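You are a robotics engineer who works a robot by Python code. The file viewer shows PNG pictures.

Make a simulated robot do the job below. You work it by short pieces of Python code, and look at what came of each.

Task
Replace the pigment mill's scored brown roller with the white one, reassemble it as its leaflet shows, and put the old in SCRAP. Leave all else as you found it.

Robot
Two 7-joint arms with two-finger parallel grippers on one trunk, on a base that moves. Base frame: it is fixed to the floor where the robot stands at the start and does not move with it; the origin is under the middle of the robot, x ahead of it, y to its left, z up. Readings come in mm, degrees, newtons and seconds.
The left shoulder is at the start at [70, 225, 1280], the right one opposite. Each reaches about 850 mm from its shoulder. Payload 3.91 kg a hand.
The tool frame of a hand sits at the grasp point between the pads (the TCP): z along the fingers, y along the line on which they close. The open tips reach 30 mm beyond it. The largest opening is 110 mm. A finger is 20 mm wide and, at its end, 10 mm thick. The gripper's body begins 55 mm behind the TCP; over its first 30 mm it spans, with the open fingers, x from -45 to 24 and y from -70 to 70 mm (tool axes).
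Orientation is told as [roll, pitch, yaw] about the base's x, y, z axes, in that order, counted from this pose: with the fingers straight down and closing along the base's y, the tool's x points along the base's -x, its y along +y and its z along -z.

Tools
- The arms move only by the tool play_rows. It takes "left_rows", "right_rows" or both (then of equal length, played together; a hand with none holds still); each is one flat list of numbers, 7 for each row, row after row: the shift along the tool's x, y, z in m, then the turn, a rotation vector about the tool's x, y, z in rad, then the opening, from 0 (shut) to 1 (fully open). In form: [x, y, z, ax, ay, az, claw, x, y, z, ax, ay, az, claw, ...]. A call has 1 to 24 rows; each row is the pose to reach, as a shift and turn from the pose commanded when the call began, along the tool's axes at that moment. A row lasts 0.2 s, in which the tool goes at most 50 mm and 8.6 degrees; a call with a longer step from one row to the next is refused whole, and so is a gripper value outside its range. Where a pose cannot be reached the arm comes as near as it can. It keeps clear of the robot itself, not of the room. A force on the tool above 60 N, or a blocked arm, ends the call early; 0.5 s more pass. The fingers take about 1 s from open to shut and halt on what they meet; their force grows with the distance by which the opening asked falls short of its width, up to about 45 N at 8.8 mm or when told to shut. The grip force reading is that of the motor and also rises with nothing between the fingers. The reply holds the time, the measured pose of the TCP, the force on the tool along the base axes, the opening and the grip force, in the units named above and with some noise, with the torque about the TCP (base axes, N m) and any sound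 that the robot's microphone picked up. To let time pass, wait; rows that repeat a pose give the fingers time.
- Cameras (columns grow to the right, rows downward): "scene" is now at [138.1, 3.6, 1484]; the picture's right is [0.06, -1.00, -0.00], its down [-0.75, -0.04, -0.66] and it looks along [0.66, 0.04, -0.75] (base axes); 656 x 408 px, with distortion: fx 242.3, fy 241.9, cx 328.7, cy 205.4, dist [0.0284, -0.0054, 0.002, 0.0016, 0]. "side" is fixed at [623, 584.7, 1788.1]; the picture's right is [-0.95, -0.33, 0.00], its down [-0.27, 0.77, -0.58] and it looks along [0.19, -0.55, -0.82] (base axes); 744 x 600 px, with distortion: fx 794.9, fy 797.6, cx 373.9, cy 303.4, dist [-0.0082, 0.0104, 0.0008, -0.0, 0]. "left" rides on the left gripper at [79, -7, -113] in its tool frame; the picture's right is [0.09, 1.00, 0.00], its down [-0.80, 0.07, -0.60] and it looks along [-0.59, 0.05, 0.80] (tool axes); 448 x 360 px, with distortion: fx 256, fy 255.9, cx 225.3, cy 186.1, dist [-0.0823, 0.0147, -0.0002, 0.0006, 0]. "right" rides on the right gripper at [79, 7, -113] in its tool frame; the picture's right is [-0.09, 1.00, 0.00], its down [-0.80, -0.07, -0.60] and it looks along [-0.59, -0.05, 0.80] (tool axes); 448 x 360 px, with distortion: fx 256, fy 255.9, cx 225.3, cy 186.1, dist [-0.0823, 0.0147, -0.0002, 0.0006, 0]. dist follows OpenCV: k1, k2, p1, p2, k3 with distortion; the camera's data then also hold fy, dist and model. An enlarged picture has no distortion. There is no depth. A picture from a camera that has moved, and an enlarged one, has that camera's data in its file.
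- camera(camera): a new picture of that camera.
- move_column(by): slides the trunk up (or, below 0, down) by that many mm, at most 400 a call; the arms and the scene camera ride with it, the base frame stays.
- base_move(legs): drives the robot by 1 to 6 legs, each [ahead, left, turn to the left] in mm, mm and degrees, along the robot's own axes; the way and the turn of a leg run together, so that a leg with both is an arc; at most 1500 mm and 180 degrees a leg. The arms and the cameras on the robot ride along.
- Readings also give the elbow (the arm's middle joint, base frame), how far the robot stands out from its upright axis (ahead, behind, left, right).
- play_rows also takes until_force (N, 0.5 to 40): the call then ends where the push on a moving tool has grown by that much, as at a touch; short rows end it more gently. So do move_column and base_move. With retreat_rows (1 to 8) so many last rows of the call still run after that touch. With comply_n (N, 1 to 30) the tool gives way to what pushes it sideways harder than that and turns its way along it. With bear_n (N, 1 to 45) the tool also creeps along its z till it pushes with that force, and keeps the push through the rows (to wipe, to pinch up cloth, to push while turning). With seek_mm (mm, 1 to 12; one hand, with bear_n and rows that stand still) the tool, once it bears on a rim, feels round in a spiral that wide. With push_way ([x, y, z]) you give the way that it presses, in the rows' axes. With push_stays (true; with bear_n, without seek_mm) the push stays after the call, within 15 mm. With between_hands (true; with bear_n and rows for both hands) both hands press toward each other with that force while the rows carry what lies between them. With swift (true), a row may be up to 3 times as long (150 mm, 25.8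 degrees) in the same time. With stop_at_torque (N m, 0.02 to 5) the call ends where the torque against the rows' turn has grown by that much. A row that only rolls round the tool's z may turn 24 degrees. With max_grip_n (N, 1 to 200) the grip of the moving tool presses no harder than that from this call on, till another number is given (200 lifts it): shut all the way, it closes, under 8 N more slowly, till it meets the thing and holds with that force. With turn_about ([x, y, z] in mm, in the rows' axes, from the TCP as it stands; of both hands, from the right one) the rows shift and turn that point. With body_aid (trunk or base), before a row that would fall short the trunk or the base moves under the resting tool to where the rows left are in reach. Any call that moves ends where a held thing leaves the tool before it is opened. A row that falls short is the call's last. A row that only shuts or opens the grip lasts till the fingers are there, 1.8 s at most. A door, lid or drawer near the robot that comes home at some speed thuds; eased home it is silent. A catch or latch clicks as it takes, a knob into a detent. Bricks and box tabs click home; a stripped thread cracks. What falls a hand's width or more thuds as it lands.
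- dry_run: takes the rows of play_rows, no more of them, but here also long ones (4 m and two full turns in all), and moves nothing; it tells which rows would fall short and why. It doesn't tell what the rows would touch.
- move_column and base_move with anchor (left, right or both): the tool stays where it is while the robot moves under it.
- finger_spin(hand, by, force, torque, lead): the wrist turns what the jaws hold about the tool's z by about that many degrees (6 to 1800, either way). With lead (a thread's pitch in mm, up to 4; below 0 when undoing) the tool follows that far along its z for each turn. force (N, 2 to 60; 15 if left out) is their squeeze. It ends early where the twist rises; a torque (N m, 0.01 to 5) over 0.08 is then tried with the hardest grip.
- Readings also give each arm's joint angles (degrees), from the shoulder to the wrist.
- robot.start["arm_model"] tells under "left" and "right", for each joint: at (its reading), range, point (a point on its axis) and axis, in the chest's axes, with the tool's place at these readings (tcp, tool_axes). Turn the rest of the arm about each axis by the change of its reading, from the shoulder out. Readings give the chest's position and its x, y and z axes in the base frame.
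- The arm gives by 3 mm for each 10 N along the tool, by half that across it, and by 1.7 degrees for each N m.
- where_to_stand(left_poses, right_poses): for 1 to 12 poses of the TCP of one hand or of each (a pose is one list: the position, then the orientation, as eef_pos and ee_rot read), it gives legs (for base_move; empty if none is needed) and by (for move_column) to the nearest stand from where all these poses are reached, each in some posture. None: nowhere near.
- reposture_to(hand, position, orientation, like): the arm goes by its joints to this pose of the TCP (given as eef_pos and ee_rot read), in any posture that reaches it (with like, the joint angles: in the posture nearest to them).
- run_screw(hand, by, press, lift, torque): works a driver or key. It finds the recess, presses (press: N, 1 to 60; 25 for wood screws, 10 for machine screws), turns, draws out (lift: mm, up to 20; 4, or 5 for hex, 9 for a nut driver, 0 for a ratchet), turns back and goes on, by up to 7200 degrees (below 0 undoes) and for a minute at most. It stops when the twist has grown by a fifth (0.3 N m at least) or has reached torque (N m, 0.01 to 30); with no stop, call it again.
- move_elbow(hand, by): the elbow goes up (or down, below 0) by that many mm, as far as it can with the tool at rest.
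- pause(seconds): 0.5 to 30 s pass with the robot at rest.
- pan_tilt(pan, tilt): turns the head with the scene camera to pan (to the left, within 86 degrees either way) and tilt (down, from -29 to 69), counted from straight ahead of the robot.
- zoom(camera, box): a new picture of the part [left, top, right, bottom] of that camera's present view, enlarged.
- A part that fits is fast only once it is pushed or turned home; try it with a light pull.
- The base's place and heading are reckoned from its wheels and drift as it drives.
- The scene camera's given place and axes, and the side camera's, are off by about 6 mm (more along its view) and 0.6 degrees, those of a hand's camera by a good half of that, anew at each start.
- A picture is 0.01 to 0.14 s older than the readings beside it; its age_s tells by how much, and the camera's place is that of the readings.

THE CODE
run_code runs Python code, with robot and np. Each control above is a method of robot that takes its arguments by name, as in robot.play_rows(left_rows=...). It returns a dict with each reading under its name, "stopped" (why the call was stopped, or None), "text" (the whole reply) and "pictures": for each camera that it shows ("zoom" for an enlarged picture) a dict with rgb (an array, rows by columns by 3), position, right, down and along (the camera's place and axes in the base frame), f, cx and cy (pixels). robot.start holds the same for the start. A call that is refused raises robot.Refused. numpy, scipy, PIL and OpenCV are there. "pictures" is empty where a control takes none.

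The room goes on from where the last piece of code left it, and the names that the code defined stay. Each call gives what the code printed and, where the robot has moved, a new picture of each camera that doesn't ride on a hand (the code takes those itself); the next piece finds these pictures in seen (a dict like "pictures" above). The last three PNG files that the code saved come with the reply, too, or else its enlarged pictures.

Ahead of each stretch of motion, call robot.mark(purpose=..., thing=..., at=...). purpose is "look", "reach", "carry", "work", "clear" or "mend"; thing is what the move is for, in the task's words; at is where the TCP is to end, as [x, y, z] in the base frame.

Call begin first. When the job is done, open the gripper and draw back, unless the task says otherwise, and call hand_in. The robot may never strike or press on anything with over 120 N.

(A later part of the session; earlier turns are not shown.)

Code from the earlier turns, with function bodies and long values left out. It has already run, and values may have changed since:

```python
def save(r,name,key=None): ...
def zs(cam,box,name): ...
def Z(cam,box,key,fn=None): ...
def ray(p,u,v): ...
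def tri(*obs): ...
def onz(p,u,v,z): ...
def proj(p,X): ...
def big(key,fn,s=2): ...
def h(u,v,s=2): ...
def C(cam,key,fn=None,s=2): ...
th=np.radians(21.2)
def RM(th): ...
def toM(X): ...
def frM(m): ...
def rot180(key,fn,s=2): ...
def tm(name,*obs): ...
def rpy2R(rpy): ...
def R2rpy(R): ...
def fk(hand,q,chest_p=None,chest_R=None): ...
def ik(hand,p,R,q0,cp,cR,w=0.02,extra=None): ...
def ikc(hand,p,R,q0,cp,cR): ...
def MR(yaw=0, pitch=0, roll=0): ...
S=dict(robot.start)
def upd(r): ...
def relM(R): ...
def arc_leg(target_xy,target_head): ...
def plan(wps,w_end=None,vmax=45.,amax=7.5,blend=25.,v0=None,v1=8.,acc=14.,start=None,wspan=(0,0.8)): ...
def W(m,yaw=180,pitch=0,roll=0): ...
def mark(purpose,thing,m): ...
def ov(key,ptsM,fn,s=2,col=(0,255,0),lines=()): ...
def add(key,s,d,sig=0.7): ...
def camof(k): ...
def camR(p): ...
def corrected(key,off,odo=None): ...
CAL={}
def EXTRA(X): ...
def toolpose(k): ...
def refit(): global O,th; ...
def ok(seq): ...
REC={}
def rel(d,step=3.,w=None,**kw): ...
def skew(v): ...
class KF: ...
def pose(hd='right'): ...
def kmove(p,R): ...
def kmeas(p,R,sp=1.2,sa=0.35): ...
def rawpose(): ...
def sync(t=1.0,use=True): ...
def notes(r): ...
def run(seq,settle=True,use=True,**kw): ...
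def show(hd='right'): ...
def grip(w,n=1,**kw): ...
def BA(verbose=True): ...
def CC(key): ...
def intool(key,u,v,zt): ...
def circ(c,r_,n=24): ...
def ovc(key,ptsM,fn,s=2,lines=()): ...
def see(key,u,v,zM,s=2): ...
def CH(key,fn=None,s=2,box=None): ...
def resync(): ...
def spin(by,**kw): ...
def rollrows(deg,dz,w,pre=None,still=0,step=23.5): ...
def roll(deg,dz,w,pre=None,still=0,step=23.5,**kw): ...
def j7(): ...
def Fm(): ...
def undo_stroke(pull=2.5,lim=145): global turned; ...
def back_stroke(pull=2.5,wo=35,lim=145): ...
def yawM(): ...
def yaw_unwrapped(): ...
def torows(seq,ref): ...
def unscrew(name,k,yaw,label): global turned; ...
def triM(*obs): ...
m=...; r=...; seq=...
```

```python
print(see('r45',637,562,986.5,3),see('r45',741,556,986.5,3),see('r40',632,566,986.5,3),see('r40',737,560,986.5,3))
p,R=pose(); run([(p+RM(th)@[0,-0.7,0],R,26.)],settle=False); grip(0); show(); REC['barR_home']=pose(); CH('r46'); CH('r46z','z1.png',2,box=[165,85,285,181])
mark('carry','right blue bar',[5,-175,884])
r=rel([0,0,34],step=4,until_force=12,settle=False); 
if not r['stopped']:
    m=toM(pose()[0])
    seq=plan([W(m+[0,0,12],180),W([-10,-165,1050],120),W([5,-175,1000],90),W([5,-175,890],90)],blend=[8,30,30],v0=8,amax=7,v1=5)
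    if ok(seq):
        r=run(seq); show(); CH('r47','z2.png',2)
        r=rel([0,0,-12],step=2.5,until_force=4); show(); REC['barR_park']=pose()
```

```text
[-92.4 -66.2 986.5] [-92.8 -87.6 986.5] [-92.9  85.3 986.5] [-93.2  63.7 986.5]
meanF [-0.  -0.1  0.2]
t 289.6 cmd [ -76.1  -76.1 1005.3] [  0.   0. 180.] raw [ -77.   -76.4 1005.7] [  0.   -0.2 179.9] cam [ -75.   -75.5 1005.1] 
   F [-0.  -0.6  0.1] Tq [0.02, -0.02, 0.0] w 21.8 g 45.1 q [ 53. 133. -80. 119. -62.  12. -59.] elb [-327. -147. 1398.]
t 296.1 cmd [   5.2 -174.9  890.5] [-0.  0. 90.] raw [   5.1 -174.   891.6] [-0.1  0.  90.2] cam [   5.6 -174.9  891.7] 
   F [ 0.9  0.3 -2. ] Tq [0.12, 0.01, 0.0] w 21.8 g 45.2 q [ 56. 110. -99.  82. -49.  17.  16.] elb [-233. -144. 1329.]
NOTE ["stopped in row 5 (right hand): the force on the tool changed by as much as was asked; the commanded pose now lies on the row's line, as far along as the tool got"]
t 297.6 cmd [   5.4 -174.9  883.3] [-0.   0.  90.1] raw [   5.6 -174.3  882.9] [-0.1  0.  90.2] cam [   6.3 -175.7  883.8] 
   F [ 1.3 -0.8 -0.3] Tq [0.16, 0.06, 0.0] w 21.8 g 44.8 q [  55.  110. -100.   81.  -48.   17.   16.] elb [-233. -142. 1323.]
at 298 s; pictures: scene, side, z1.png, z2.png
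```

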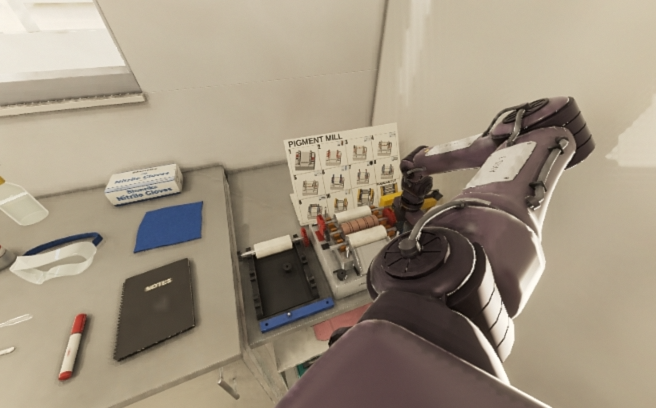

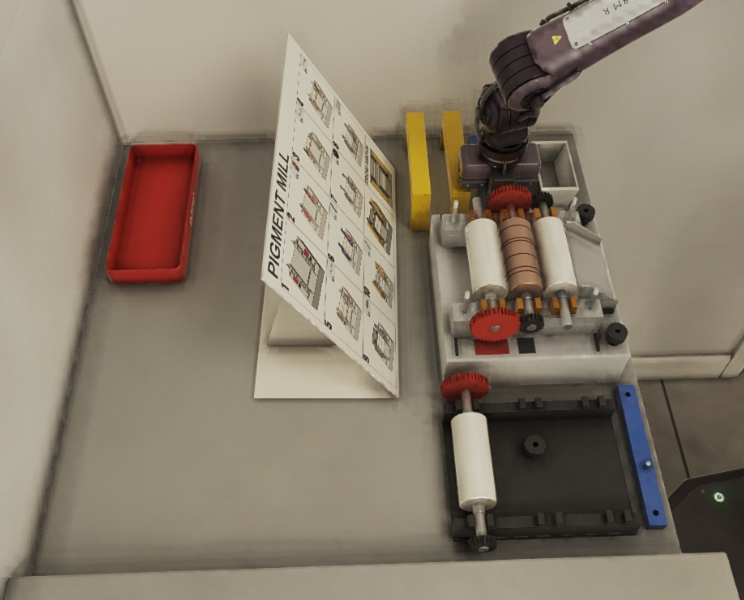

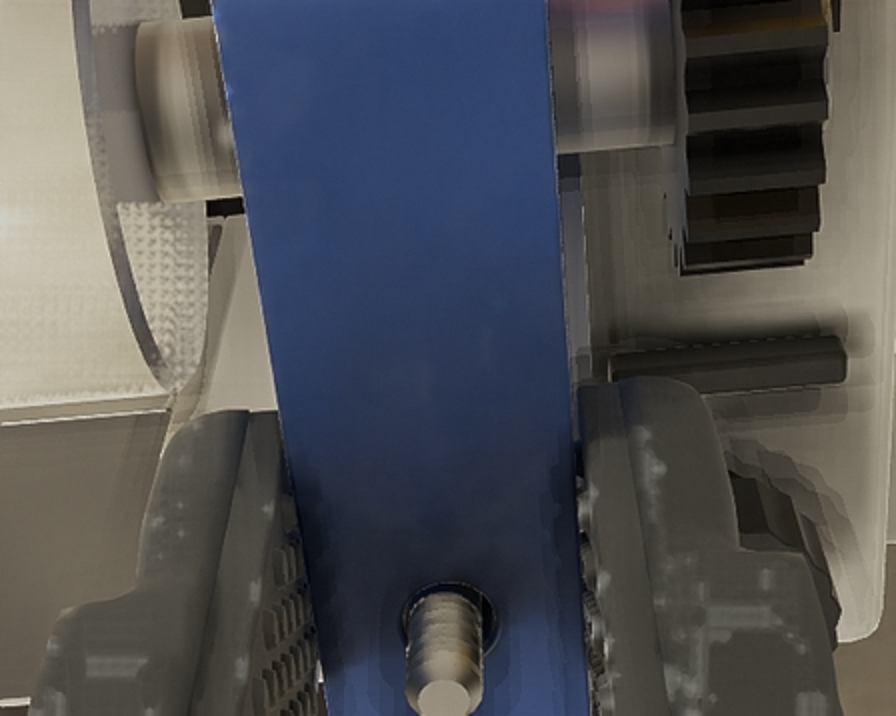

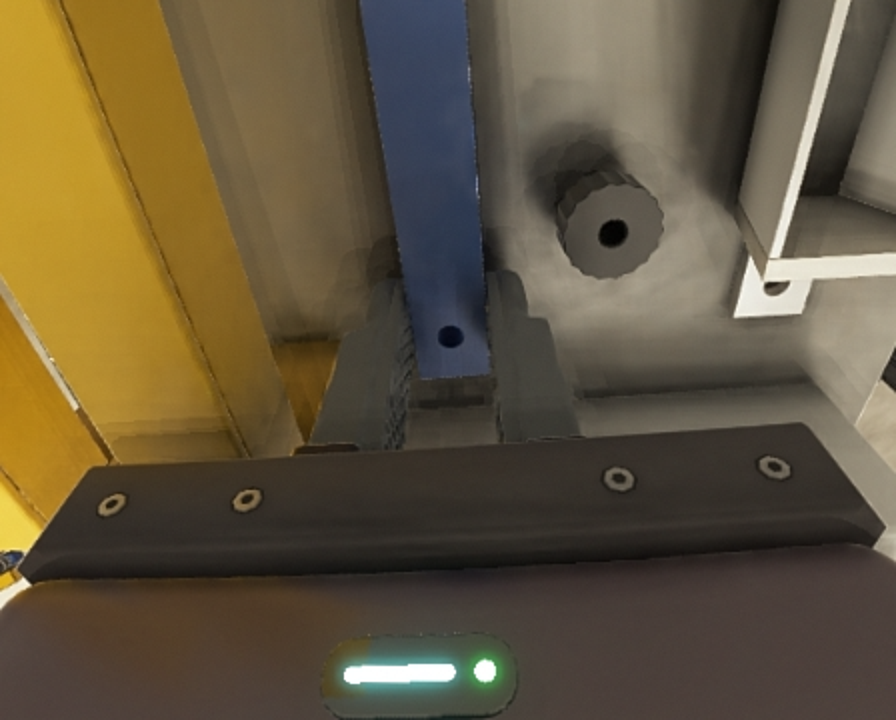

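```python
print('small gear',see('r46z',686,60,980),see('r46z',828,50,980)); print('red',see('r45',787,20,994,3),see('r45',862,15,994,3))
m=toM(pose()[0]); mark('clear','right blue bar',m+[0,0,40]); grip(31); CH('r48')
seq=plan([W(m+[0,-5,150],105),W([0,-125,1060],160),W([0,-103,1050],180),W([0,-103,1038],180)],blend=[35,20,6],v1=4,w_end=20,wspan=(0.3,0.8),amax=8.4)
if ok(seq):
    mark('reach','scored brown roller',[0,-103,1002]); r=run(seq); show(); CH('r49','z1.png',3); CH('r49z','z2.png',2,box=[140,70,300,198])
    Z('side',[430,170,630,350],'sd8'); big('sd8','z3.png',2)
```

```text
small gear [-39.1 -96.3 980. ] [ -39.3 -106.   980. ]
red [ -1.2 -97.2 994. ] [  -1.3 -106.9  994. ]
meanF [-0.2 -0.1 -0.4]
t 302.4 cmd [   0.  -103.  1038.1] [ -0.  -0. 180.] raw [   0.2 -102.6 1038.3] [ -0.3  -0.1 179.8] cam [  -0.1 -102.9 1038.2] 
   F [-0.   0.2 -1.2] Tq [-0.01, 0.0, -0.03] w 19.5 g 0.1 q [ 38. 127. -67. 102. -61.  23. -63.] elb [-274. -127. 1418.]
at 302 s; pictures: scene, side, z1.png, z2.png, z3.png
```

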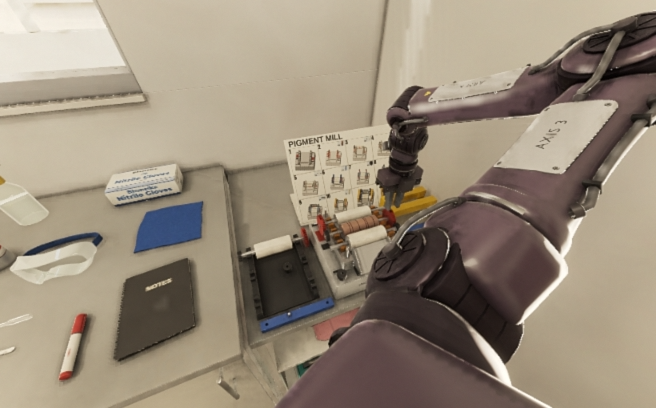

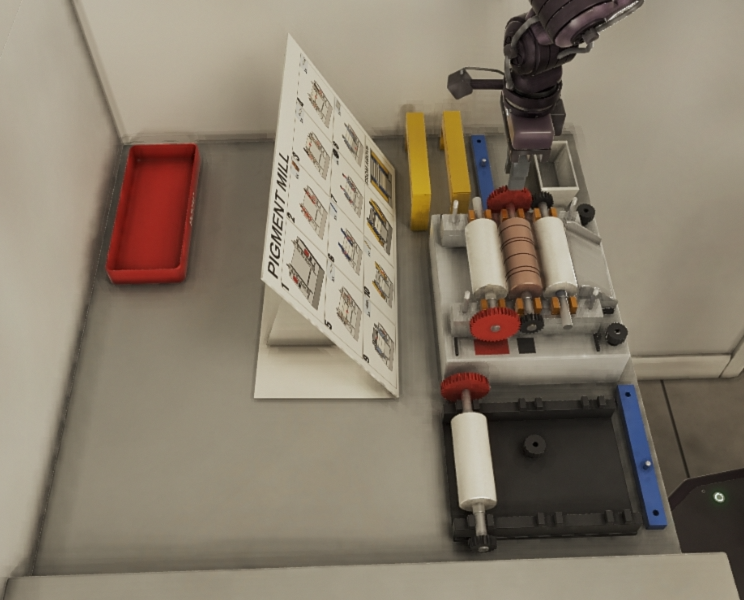

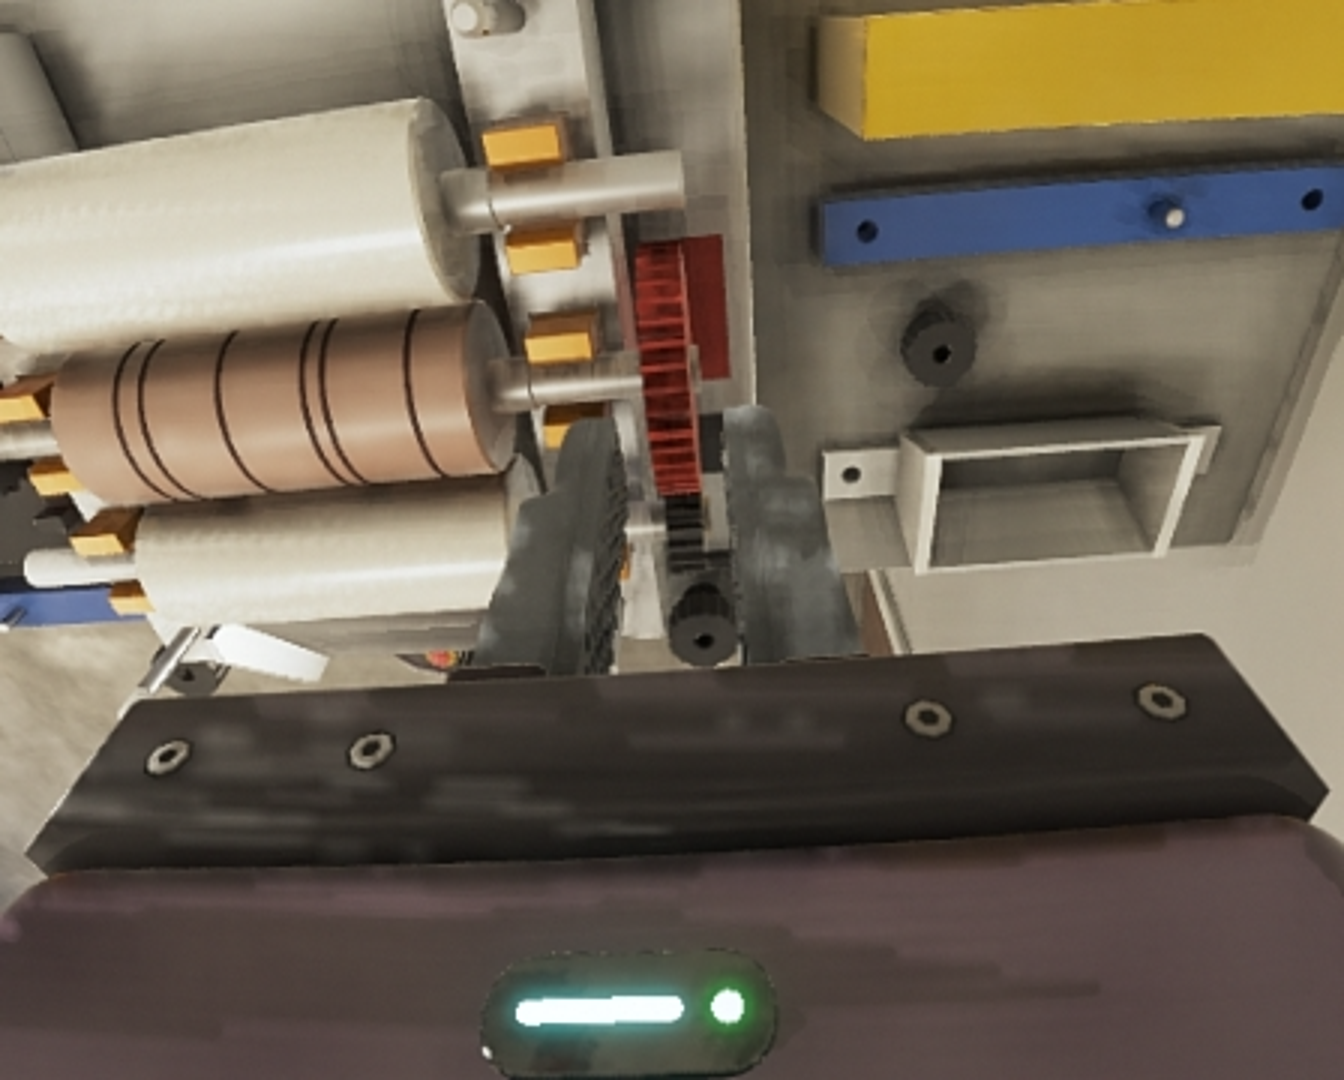

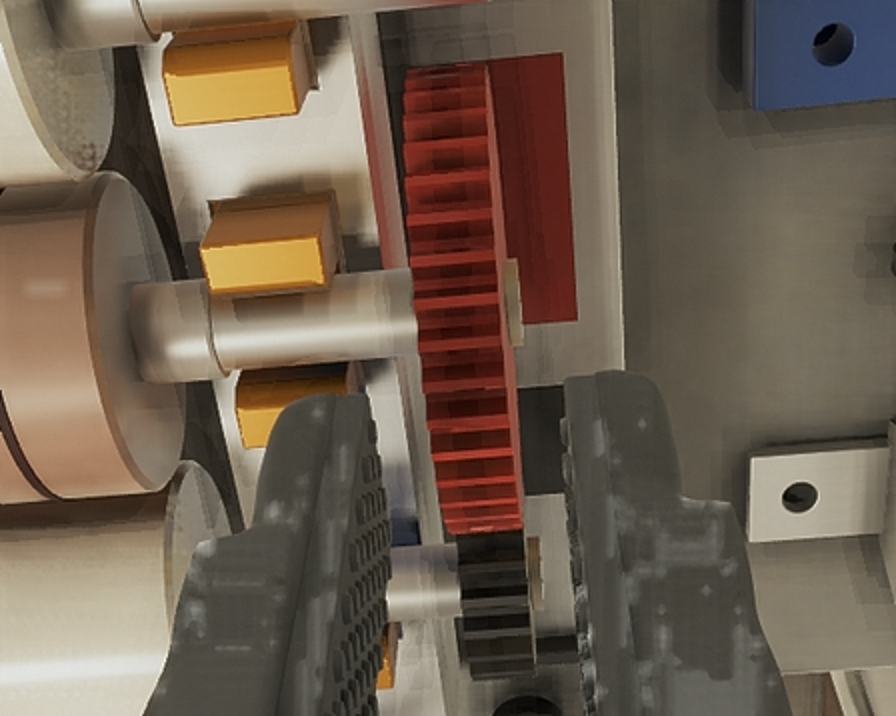

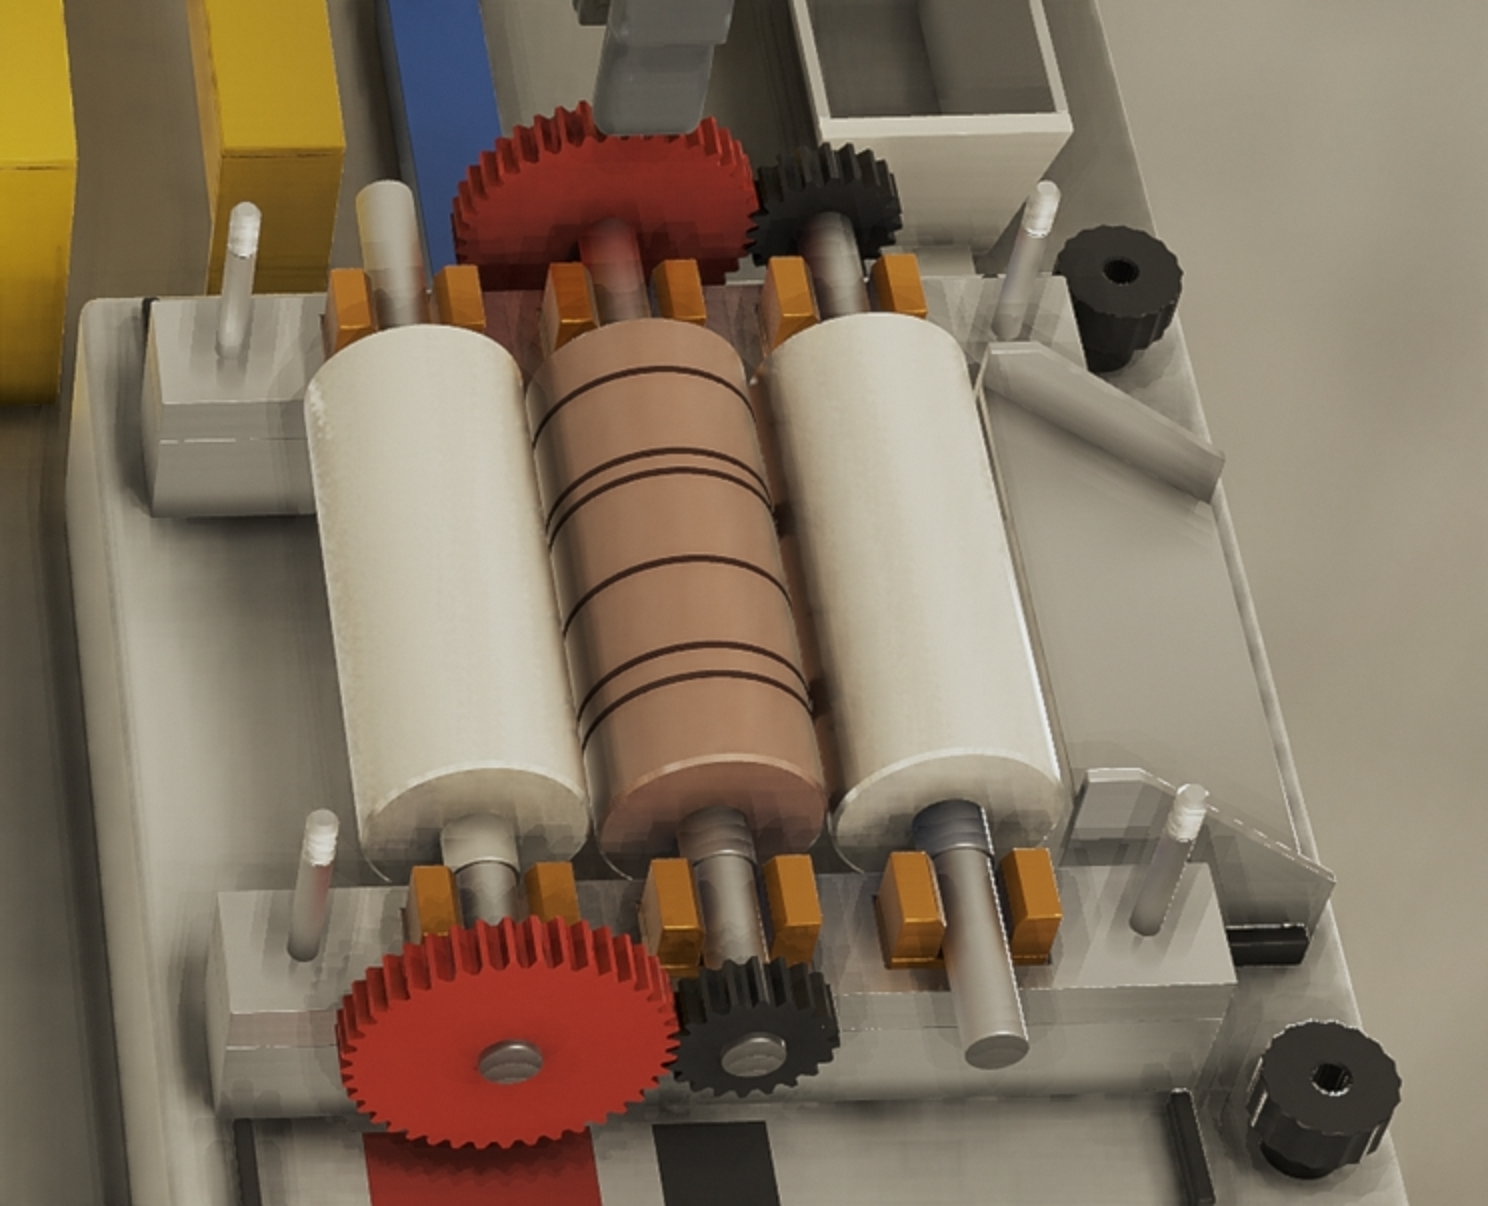

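```python
print('lug outer rear',triM(('r49z',321,235,2),('sd8',550,264,2)),'outer front',triM(('r49z',328,289,2),('sd8',585,262,2)))
print('lug inner rear',triM(('r49z',201,248,2),('sd8',557,322,2)))
print('stud BR',triM(('r49',465,15,3),('sd8',246,213,2)))
def seeS(key,u,v,axis,val,s=2):
    c,d=ray(corrected(key,CAL['side'],CAL['odo']),*h(u,v,s)); c=toM(c); d=RM(th).T@d; return c+d*(val-c[axis])/d[axis]
print('shaft ends',[seeS('sd8',*q_,1,109) for q_ in [(511,1065),(753,1058),(996,1052)]])
print('studs',[seeS('sd8',*q_,1,vv) for q_,vv in [((246,213),-75.3),((1046,190),-75.3),((323,822),75),((1192,796),75)]])
print('gear top edges',see('r49z',424,391,995),see('r49z',504,385,995))
print('shaft sil',see('r49z',410,267,964),see('r49z',416,354,964),'stub',see('r49z',517,259,964),see('r49z',524,345,964),'shoulder',see('r49z',205,280,964),see('r49z',228,377,964))
print('lugs',see('r49z',328,289,970),see('r49z',208,298,970),see('r49z',240,412,970))
```

```text
lug outer rear (array([ 14.9, -83.5, 967.6]), [0.4, 0.4]) outer front (array([  7.8, -83.4, 968.2]), [0.4, 0.4])
lug inner rear (array([ 15.1, -67.7, 967.9]), [0.8, 0.8])
stud BR (array([ 80.6, -75.3, 994.3]), [0.0, 0.0])
shaft ends [array([ 45.7, 109. , 962.2]), array([  0.8, 109. , 962.1]), array([-44.4, 109. , 961.8])]
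studs [array([ 80.6, -75.3, 994.3]), array([-79.9, -75.3, 994.6]), array([ 79.9,  75. , 993.5]), array([-80.3,  75. , 993.8])]
gear top edges [  4.5 -97.3 995. ] [   4.4 -106.7  995. ]
shaft sil [  7.8 -94.7 964. ] [ -4.7 -94.  964. ] stub [   7.6 -109.1  964. ] [  -4.7 -109.1  964. ] shoulder [  8.5 -66.8 964. ] [ -5.9 -67.1 964. ]
lugs [  8.1 -84.1 970. ] [  8.3 -68.2 970. ] [ -8.5 -69.2 970. ]
at 302 s; pictures: none, as the robot has not moved
```

```python
mark('reach','scored brown roller',[0.4,-102,1000.3])
run(plan([W([0.4,-102,1000.3])],vmax=20,v1=3)); show(); CH('r50')
if np.linalg.norm(S['right_force'])<5:
    grip(0); show(); REC['roll_home']=pose(); CH('r51','z1.png',3)
    mark('carry','scored brown roller',[-80,149,924])
    r=rel([0,0,10],step=2,until_force=15,use=False); show(); CH('r52','z2.png',3)
    Z('side',[430,170,630,350],'sd9'); big('sd9','z3.png',2)
```

```text
t 303.3 cmd [   0.4 -102.  1000.7] [ -0.   0. 180.] raw [   0.1 -100.6 1002.3] [ -0.3   0.  179.8] cam [   0.7 -102.7 1001.9] 
   F [0.1 0.7 2.1] Tq [0.05, -0.04, 0.04] w 19.5 g 0.3 q [ 38. 123. -72. 102. -57.  20. -62.] elb [-261. -133. 1402.]
meanF [0.5 0.  1.5]
t 304.1 cmd [   0.4 -102.  1001. ] [ -0.  -0. 180.] raw [  -0.5 -101.7 1001.5] [  0.3  -0.2 179.8] cam [   0.8 -101.8 1002.6] 
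   F [-0.2  0.3  1. ] Tq [-0.12, -0.0, -0.02] w 9.9 g 45.5 q [ 37. 123. -71. 102. -57.  20. -61.] elb [-261. -133. 1402.]
t 305.6 cmd [   0.4 -102.  1011. ] [ -0.  -0. 180.] raw [   0.7 -103.  1008.7] [  1.2   0.  179.9] cam [   1.6 -103.3 1009.1] 
   F [-0.7 -1.2 -7.8] Tq [-0.67, -0.0, 0.01] w 9.9 g 44.8 q [ 37. 124. -70. 103. -58.  19. -61.] elb [-265. -131. 1410.]
at 306 s; pictures: scene, side, z1.png, z2.png, z3.png
```

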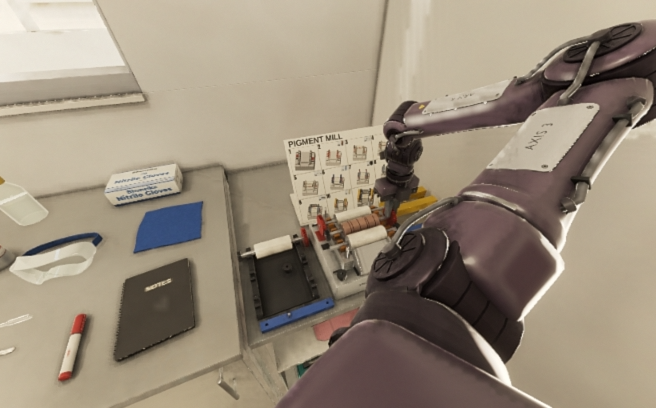

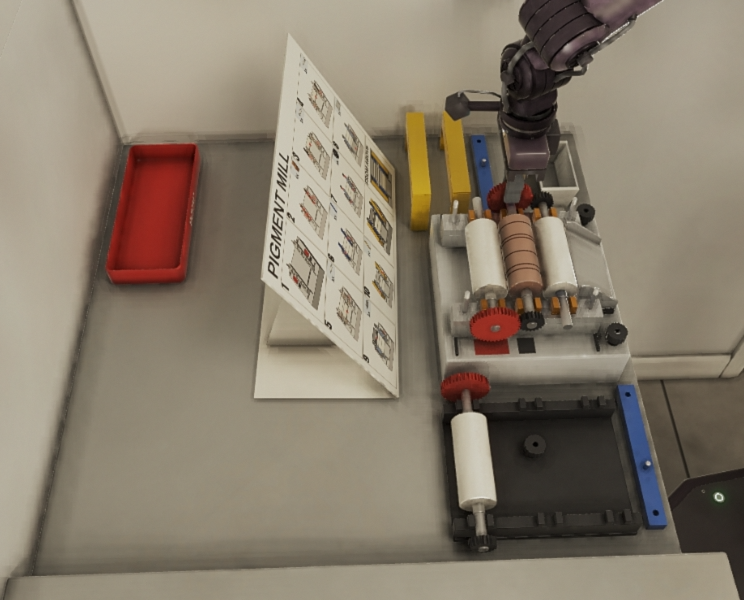

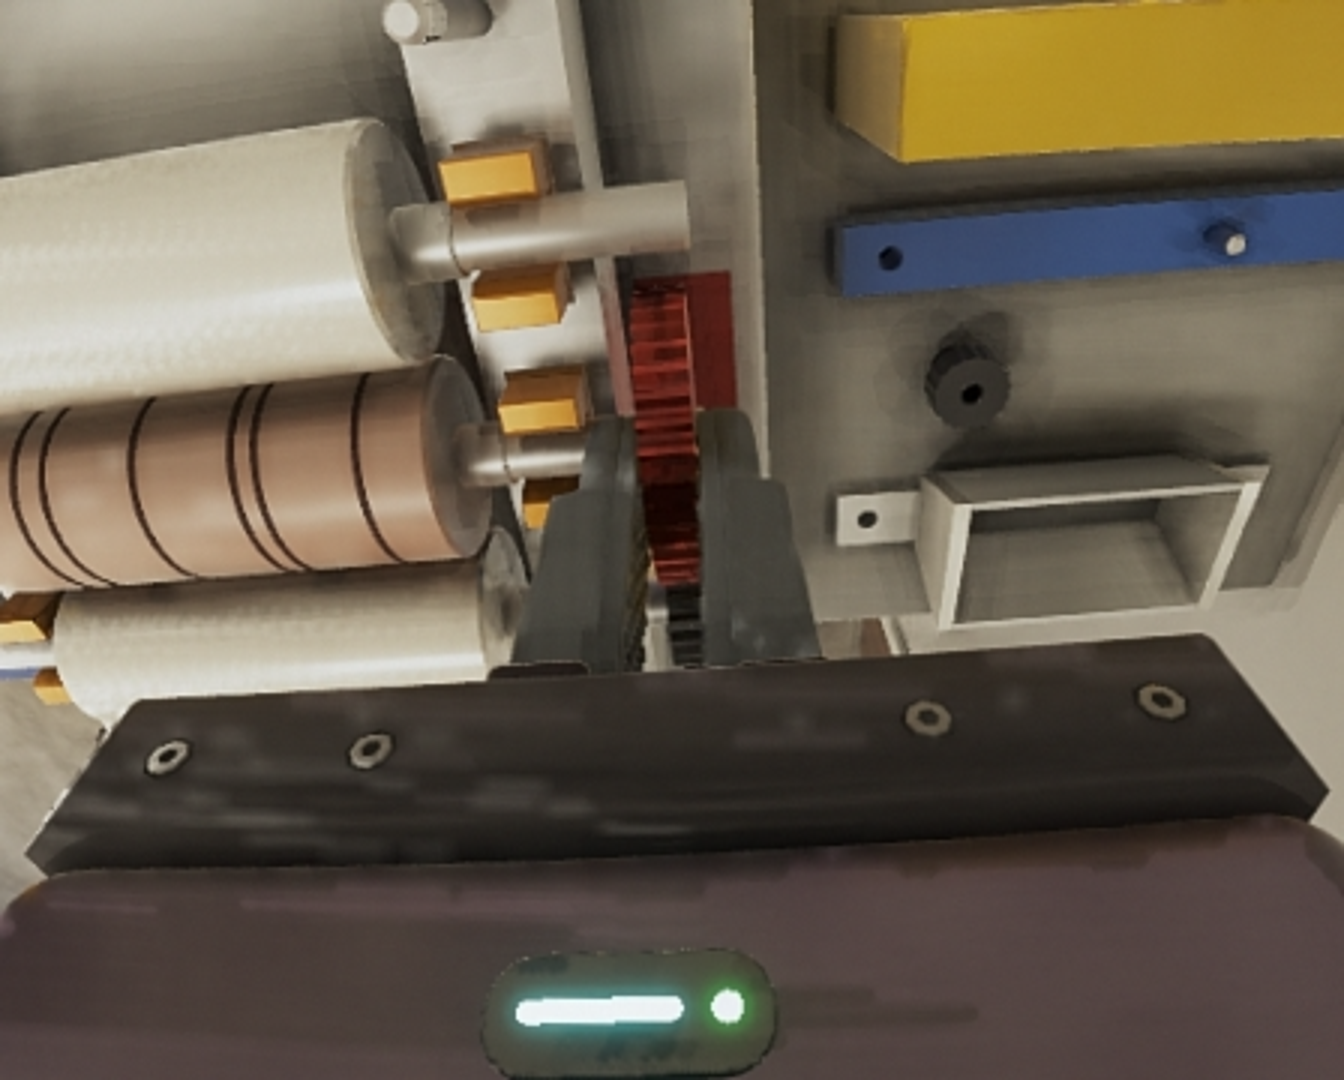

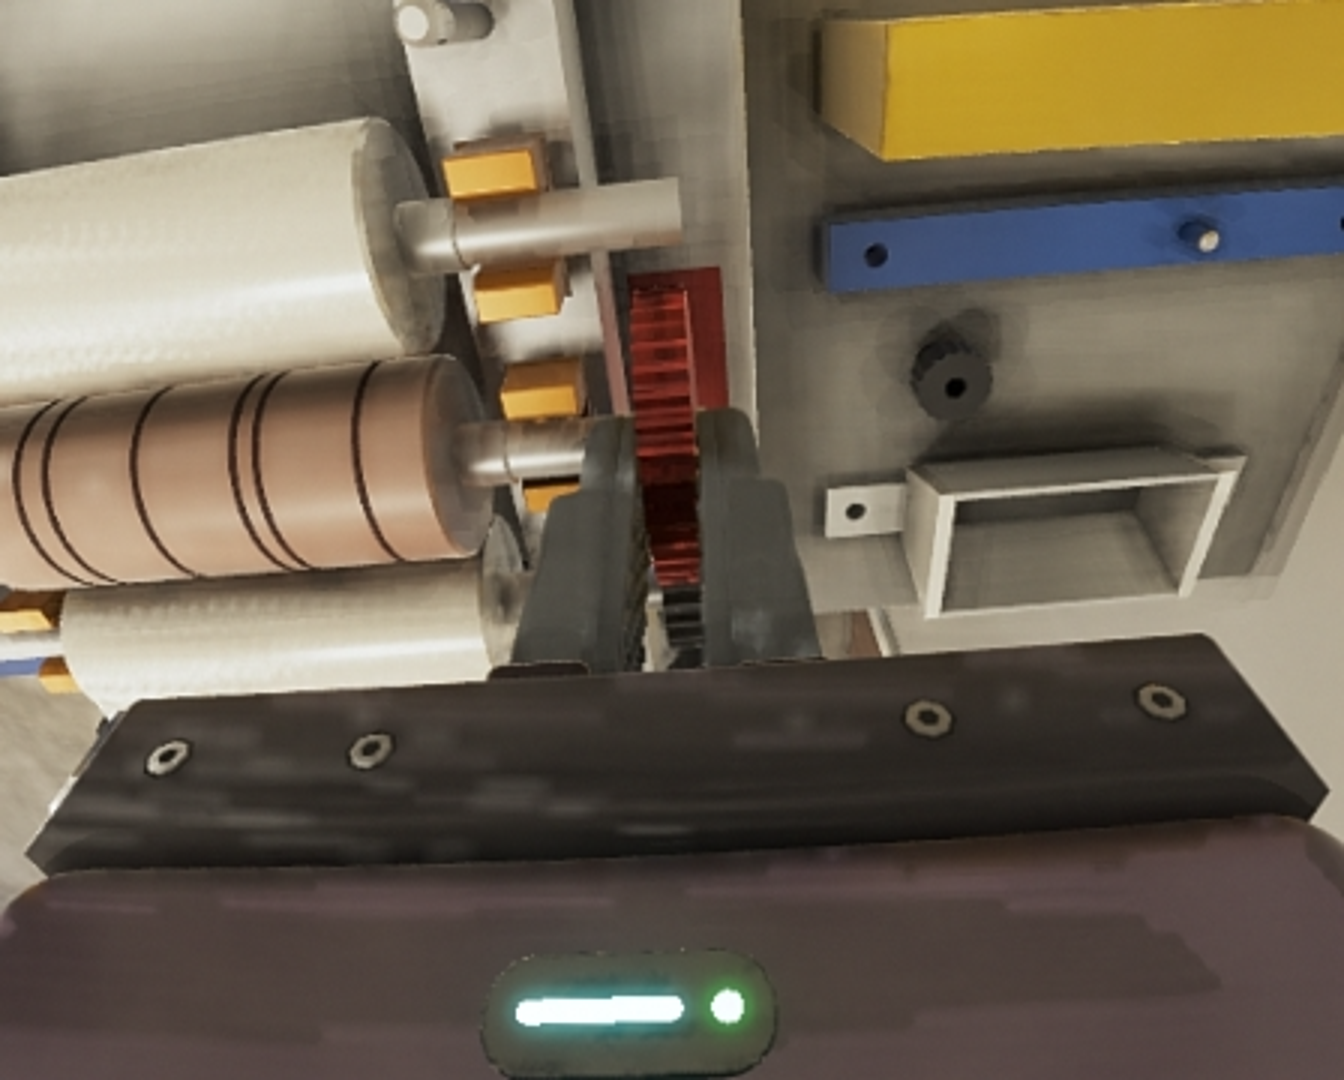

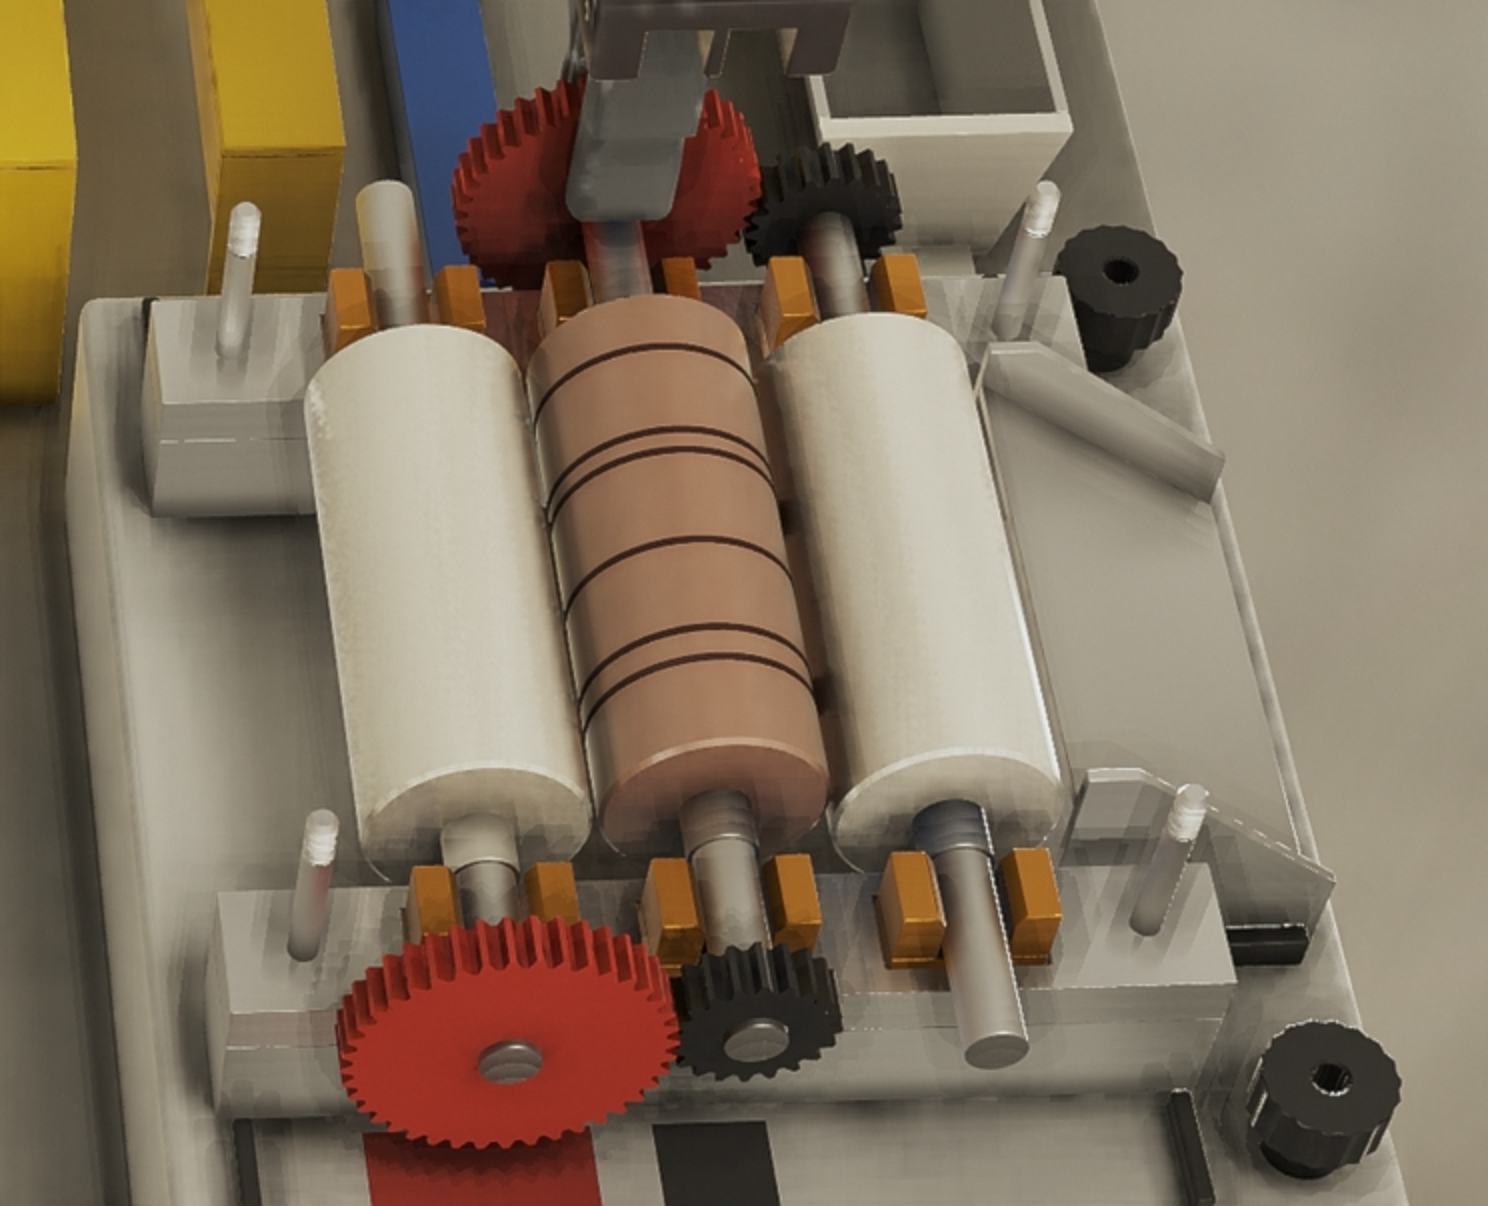

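```python
print('R lug1',triM(('r44',627,268,2),('sd3',1116,248,2)),triM(('r44',655,325,2),('sd3',1078,207,2)))
print('R lug2',triM(('r44',724,262,2),('sd3',1024,250,2)),triM(('r44',743,318,2),('sd3',984,209,2)))
for z in (886,888):
    print(z,'side lugs R',seeS('sd3',1097,227,2,z),seeS('sd3',1004,229,2,z),'L',seeS('sd3',1251,888,2,z),seeS('sd3',1146,892,2,z))
    print('  hand',see('r44',642,296,z),see('r44',735,290,z))
print('new roller: shaft end',seeS('sd3',417,1085,1,359),'rear lugs',seeS('sd3',277,252,2,887),seeS('sd3',376,249,2,887),seeS('sd3',350,920,2,887),seeS('sd3',455,917,2,887))
```

```text
R lug1 (array([-94. , 178.3, 887.4]), [1.2, 1.2]) (array([-87.1, 166.9, 890. ]), [0.9, 0.9])
R lug2 (array([-73.1, 179. , 889.2]), [1.1, 1.1]) (array([-66.3, 166.7, 889.8]), [0.8, 0.8])
886 side lugs R [-91.4 170.9 886. ] [-70.8 170.7 886. ] L [-92.9 322.3 886. ] [-71.5 322.4 886. ]
  hand [-89.4 172.2 886. ] [-67.3 172.  886. ]
888 side lugs R [-90.8 172.  888. ] [-70.1 171.8 888. ] L [-92.2 323.  888. ] [-70.9 323.2 888. ]
  hand [-90.1 173.3 888. ] [-68.5 173.1 888. ]
new roller: shaft end [ 81.1 359.  892.7] rear lugs [ 90.8 171.5 887. ] [ 68.9 171.5 887. ] [ 90.1 323.3 887. ] [ 68.9 323.4 887. ]
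at 306 s; pictures: none, as the robot has not moved
```

```python
m=toM(pose()[0])
seq=plan([W([m[0],m[1],1092]),W([-80,146.3,1092]),W([-80,146.3,947])],blend=[22,45],v0=5,vmax=30,acc=5,v1=3)
print(len(seq))
if ok(seq):
    r=run(seq,use=False); show(); CH('r53','z1.png',3); Z('side',[540,360,680,560],'sd10'); big('sd10','z3.png',2)
```

```text
22
t 310.8 cmd [-80.  146.3 947. ] [  0.   0. 180.] raw [-78.8 145.  947.4] [  0.6  -0.1 179.9] cam [-79.  145.8 946.3] 
   F [-0.4 -0.1 -7.9] Tq [-0.74, 0.01, 0.02] w 10.0 g 45.1 q [  7. 103. -31. 129. -64.  -5. -17.] elb [-165.  -96. 1338.]
at 311 s; pictures: scene, side, z1.png, z3.png
```

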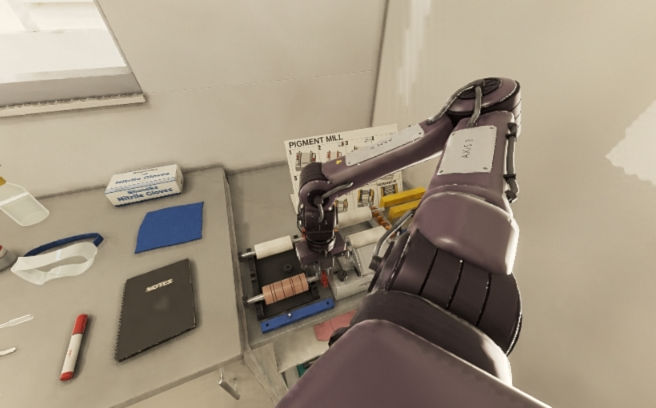

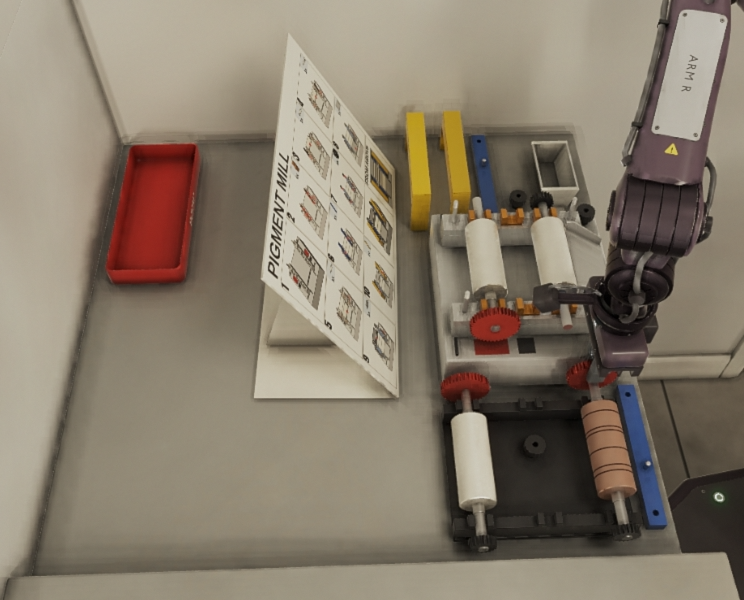

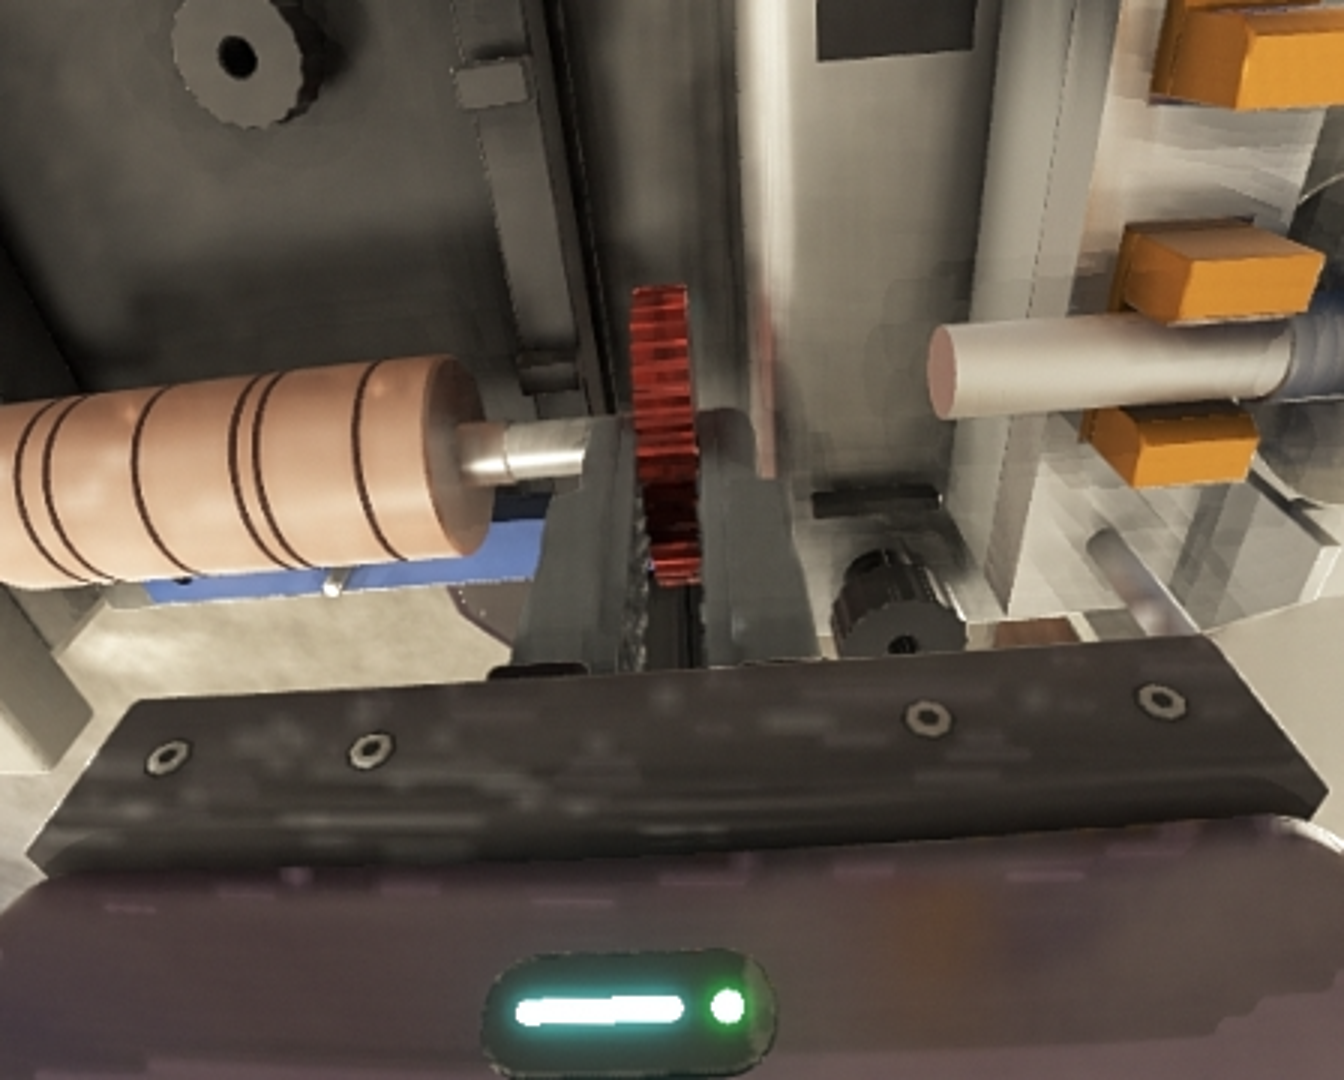

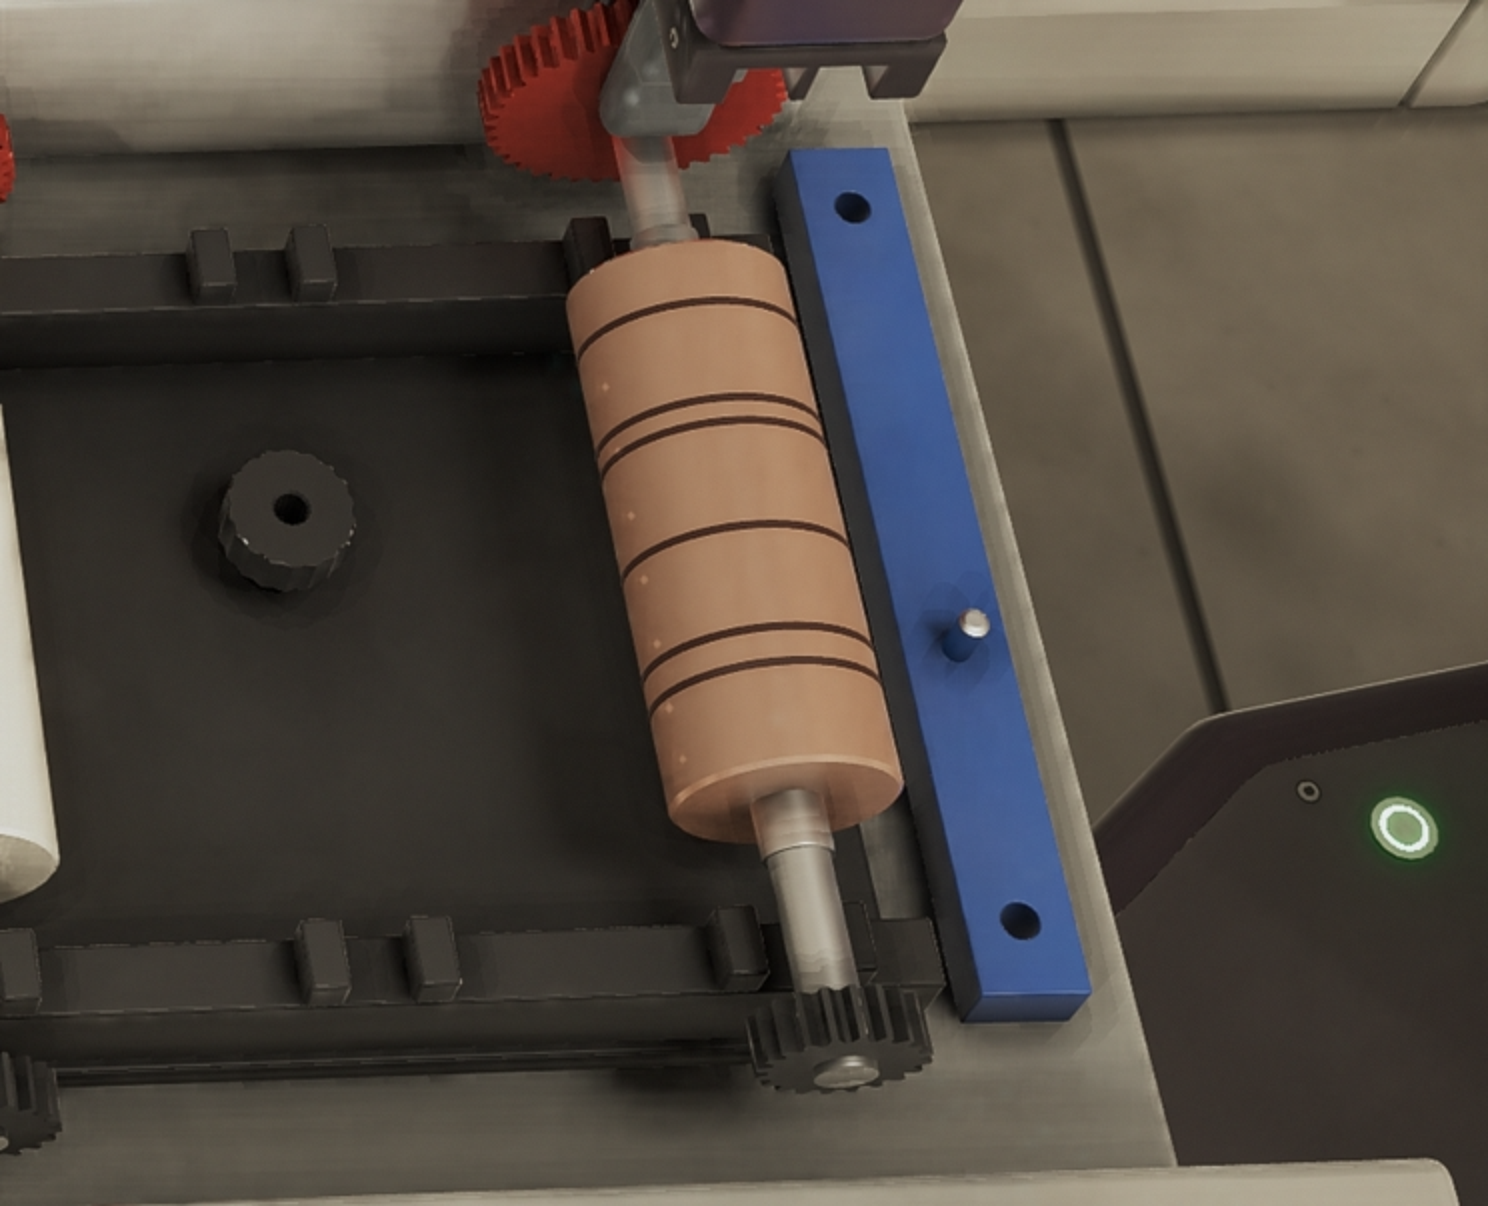

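```python
print('shaft end',seeS('sd10',846,1072,1,357.3),seeS('sd10',846,1072,2,903))
print('shaft mid L',seeS('sd10',810,900,2,903.5),'R',seeS('sd10',652,200,2,906))
print('lugs L',seeS('sd10',740,937,2,889),seeS('sd10',848,933,2,889),'R',seeS('sd10',590,240,2,889))
print('hand: lug',see('r53',549,378,889,3),' mid lug',see('r53',492,84,889,3))
```

```text
shaft end [-78.1 357.3 909.6] [-80.2 355.1 903. ]
shaft mid L [-80.4 322.1 903.5] R [-78.5 172.4 906. ]
lugs L [-70.1 323.6 889. ] [-91.  323.5 889. ] R [-69.2 172.2 889. ]
hand: lug [-70.9 174.7 889. ]  mid lug [-10.9 174.8 889. ]
at 311 s; pictures: none, as the robot has not moved
```

```python
p,R=pose(); p1=p+RM(th)@[-1,0.8,-6]
seq=[(p+(p1-p)*f,R,0) for f in (0.5,1)]+[(p1+[0,0,-3*i],R,0) for i in range(1,9)]
r=run(seq,use=False,until_force=9); show(); CH('r54','z1.png',2); Z('side',[540,360,680,560],'sd11'); big('sd11','z3.png',1)
```

```text
NOTE ["stopped in row 9 (right hand): the force on the tool changed by as much as was asked; the commanded pose now lies on the row's line, as far along as the tool got"]
t 313.1 cmd [-81.  147.1 927.3] [  0.   0. 180.] raw [-82.4 145.5 927.3] [ -0.3  -0.2 179.8] cam [-82.2 144.1 926.5] 
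   F [ 1.1  0.3 -7.5] Tq [-0.73, 0.01, 0.0] w 10.0 g 45.5 q [  6. 100. -34. 127. -61.  -8. -19.] elb [-161.  -96. 1329.]
at 313 s; pictures: scene, side, z1.png, z3.png
```

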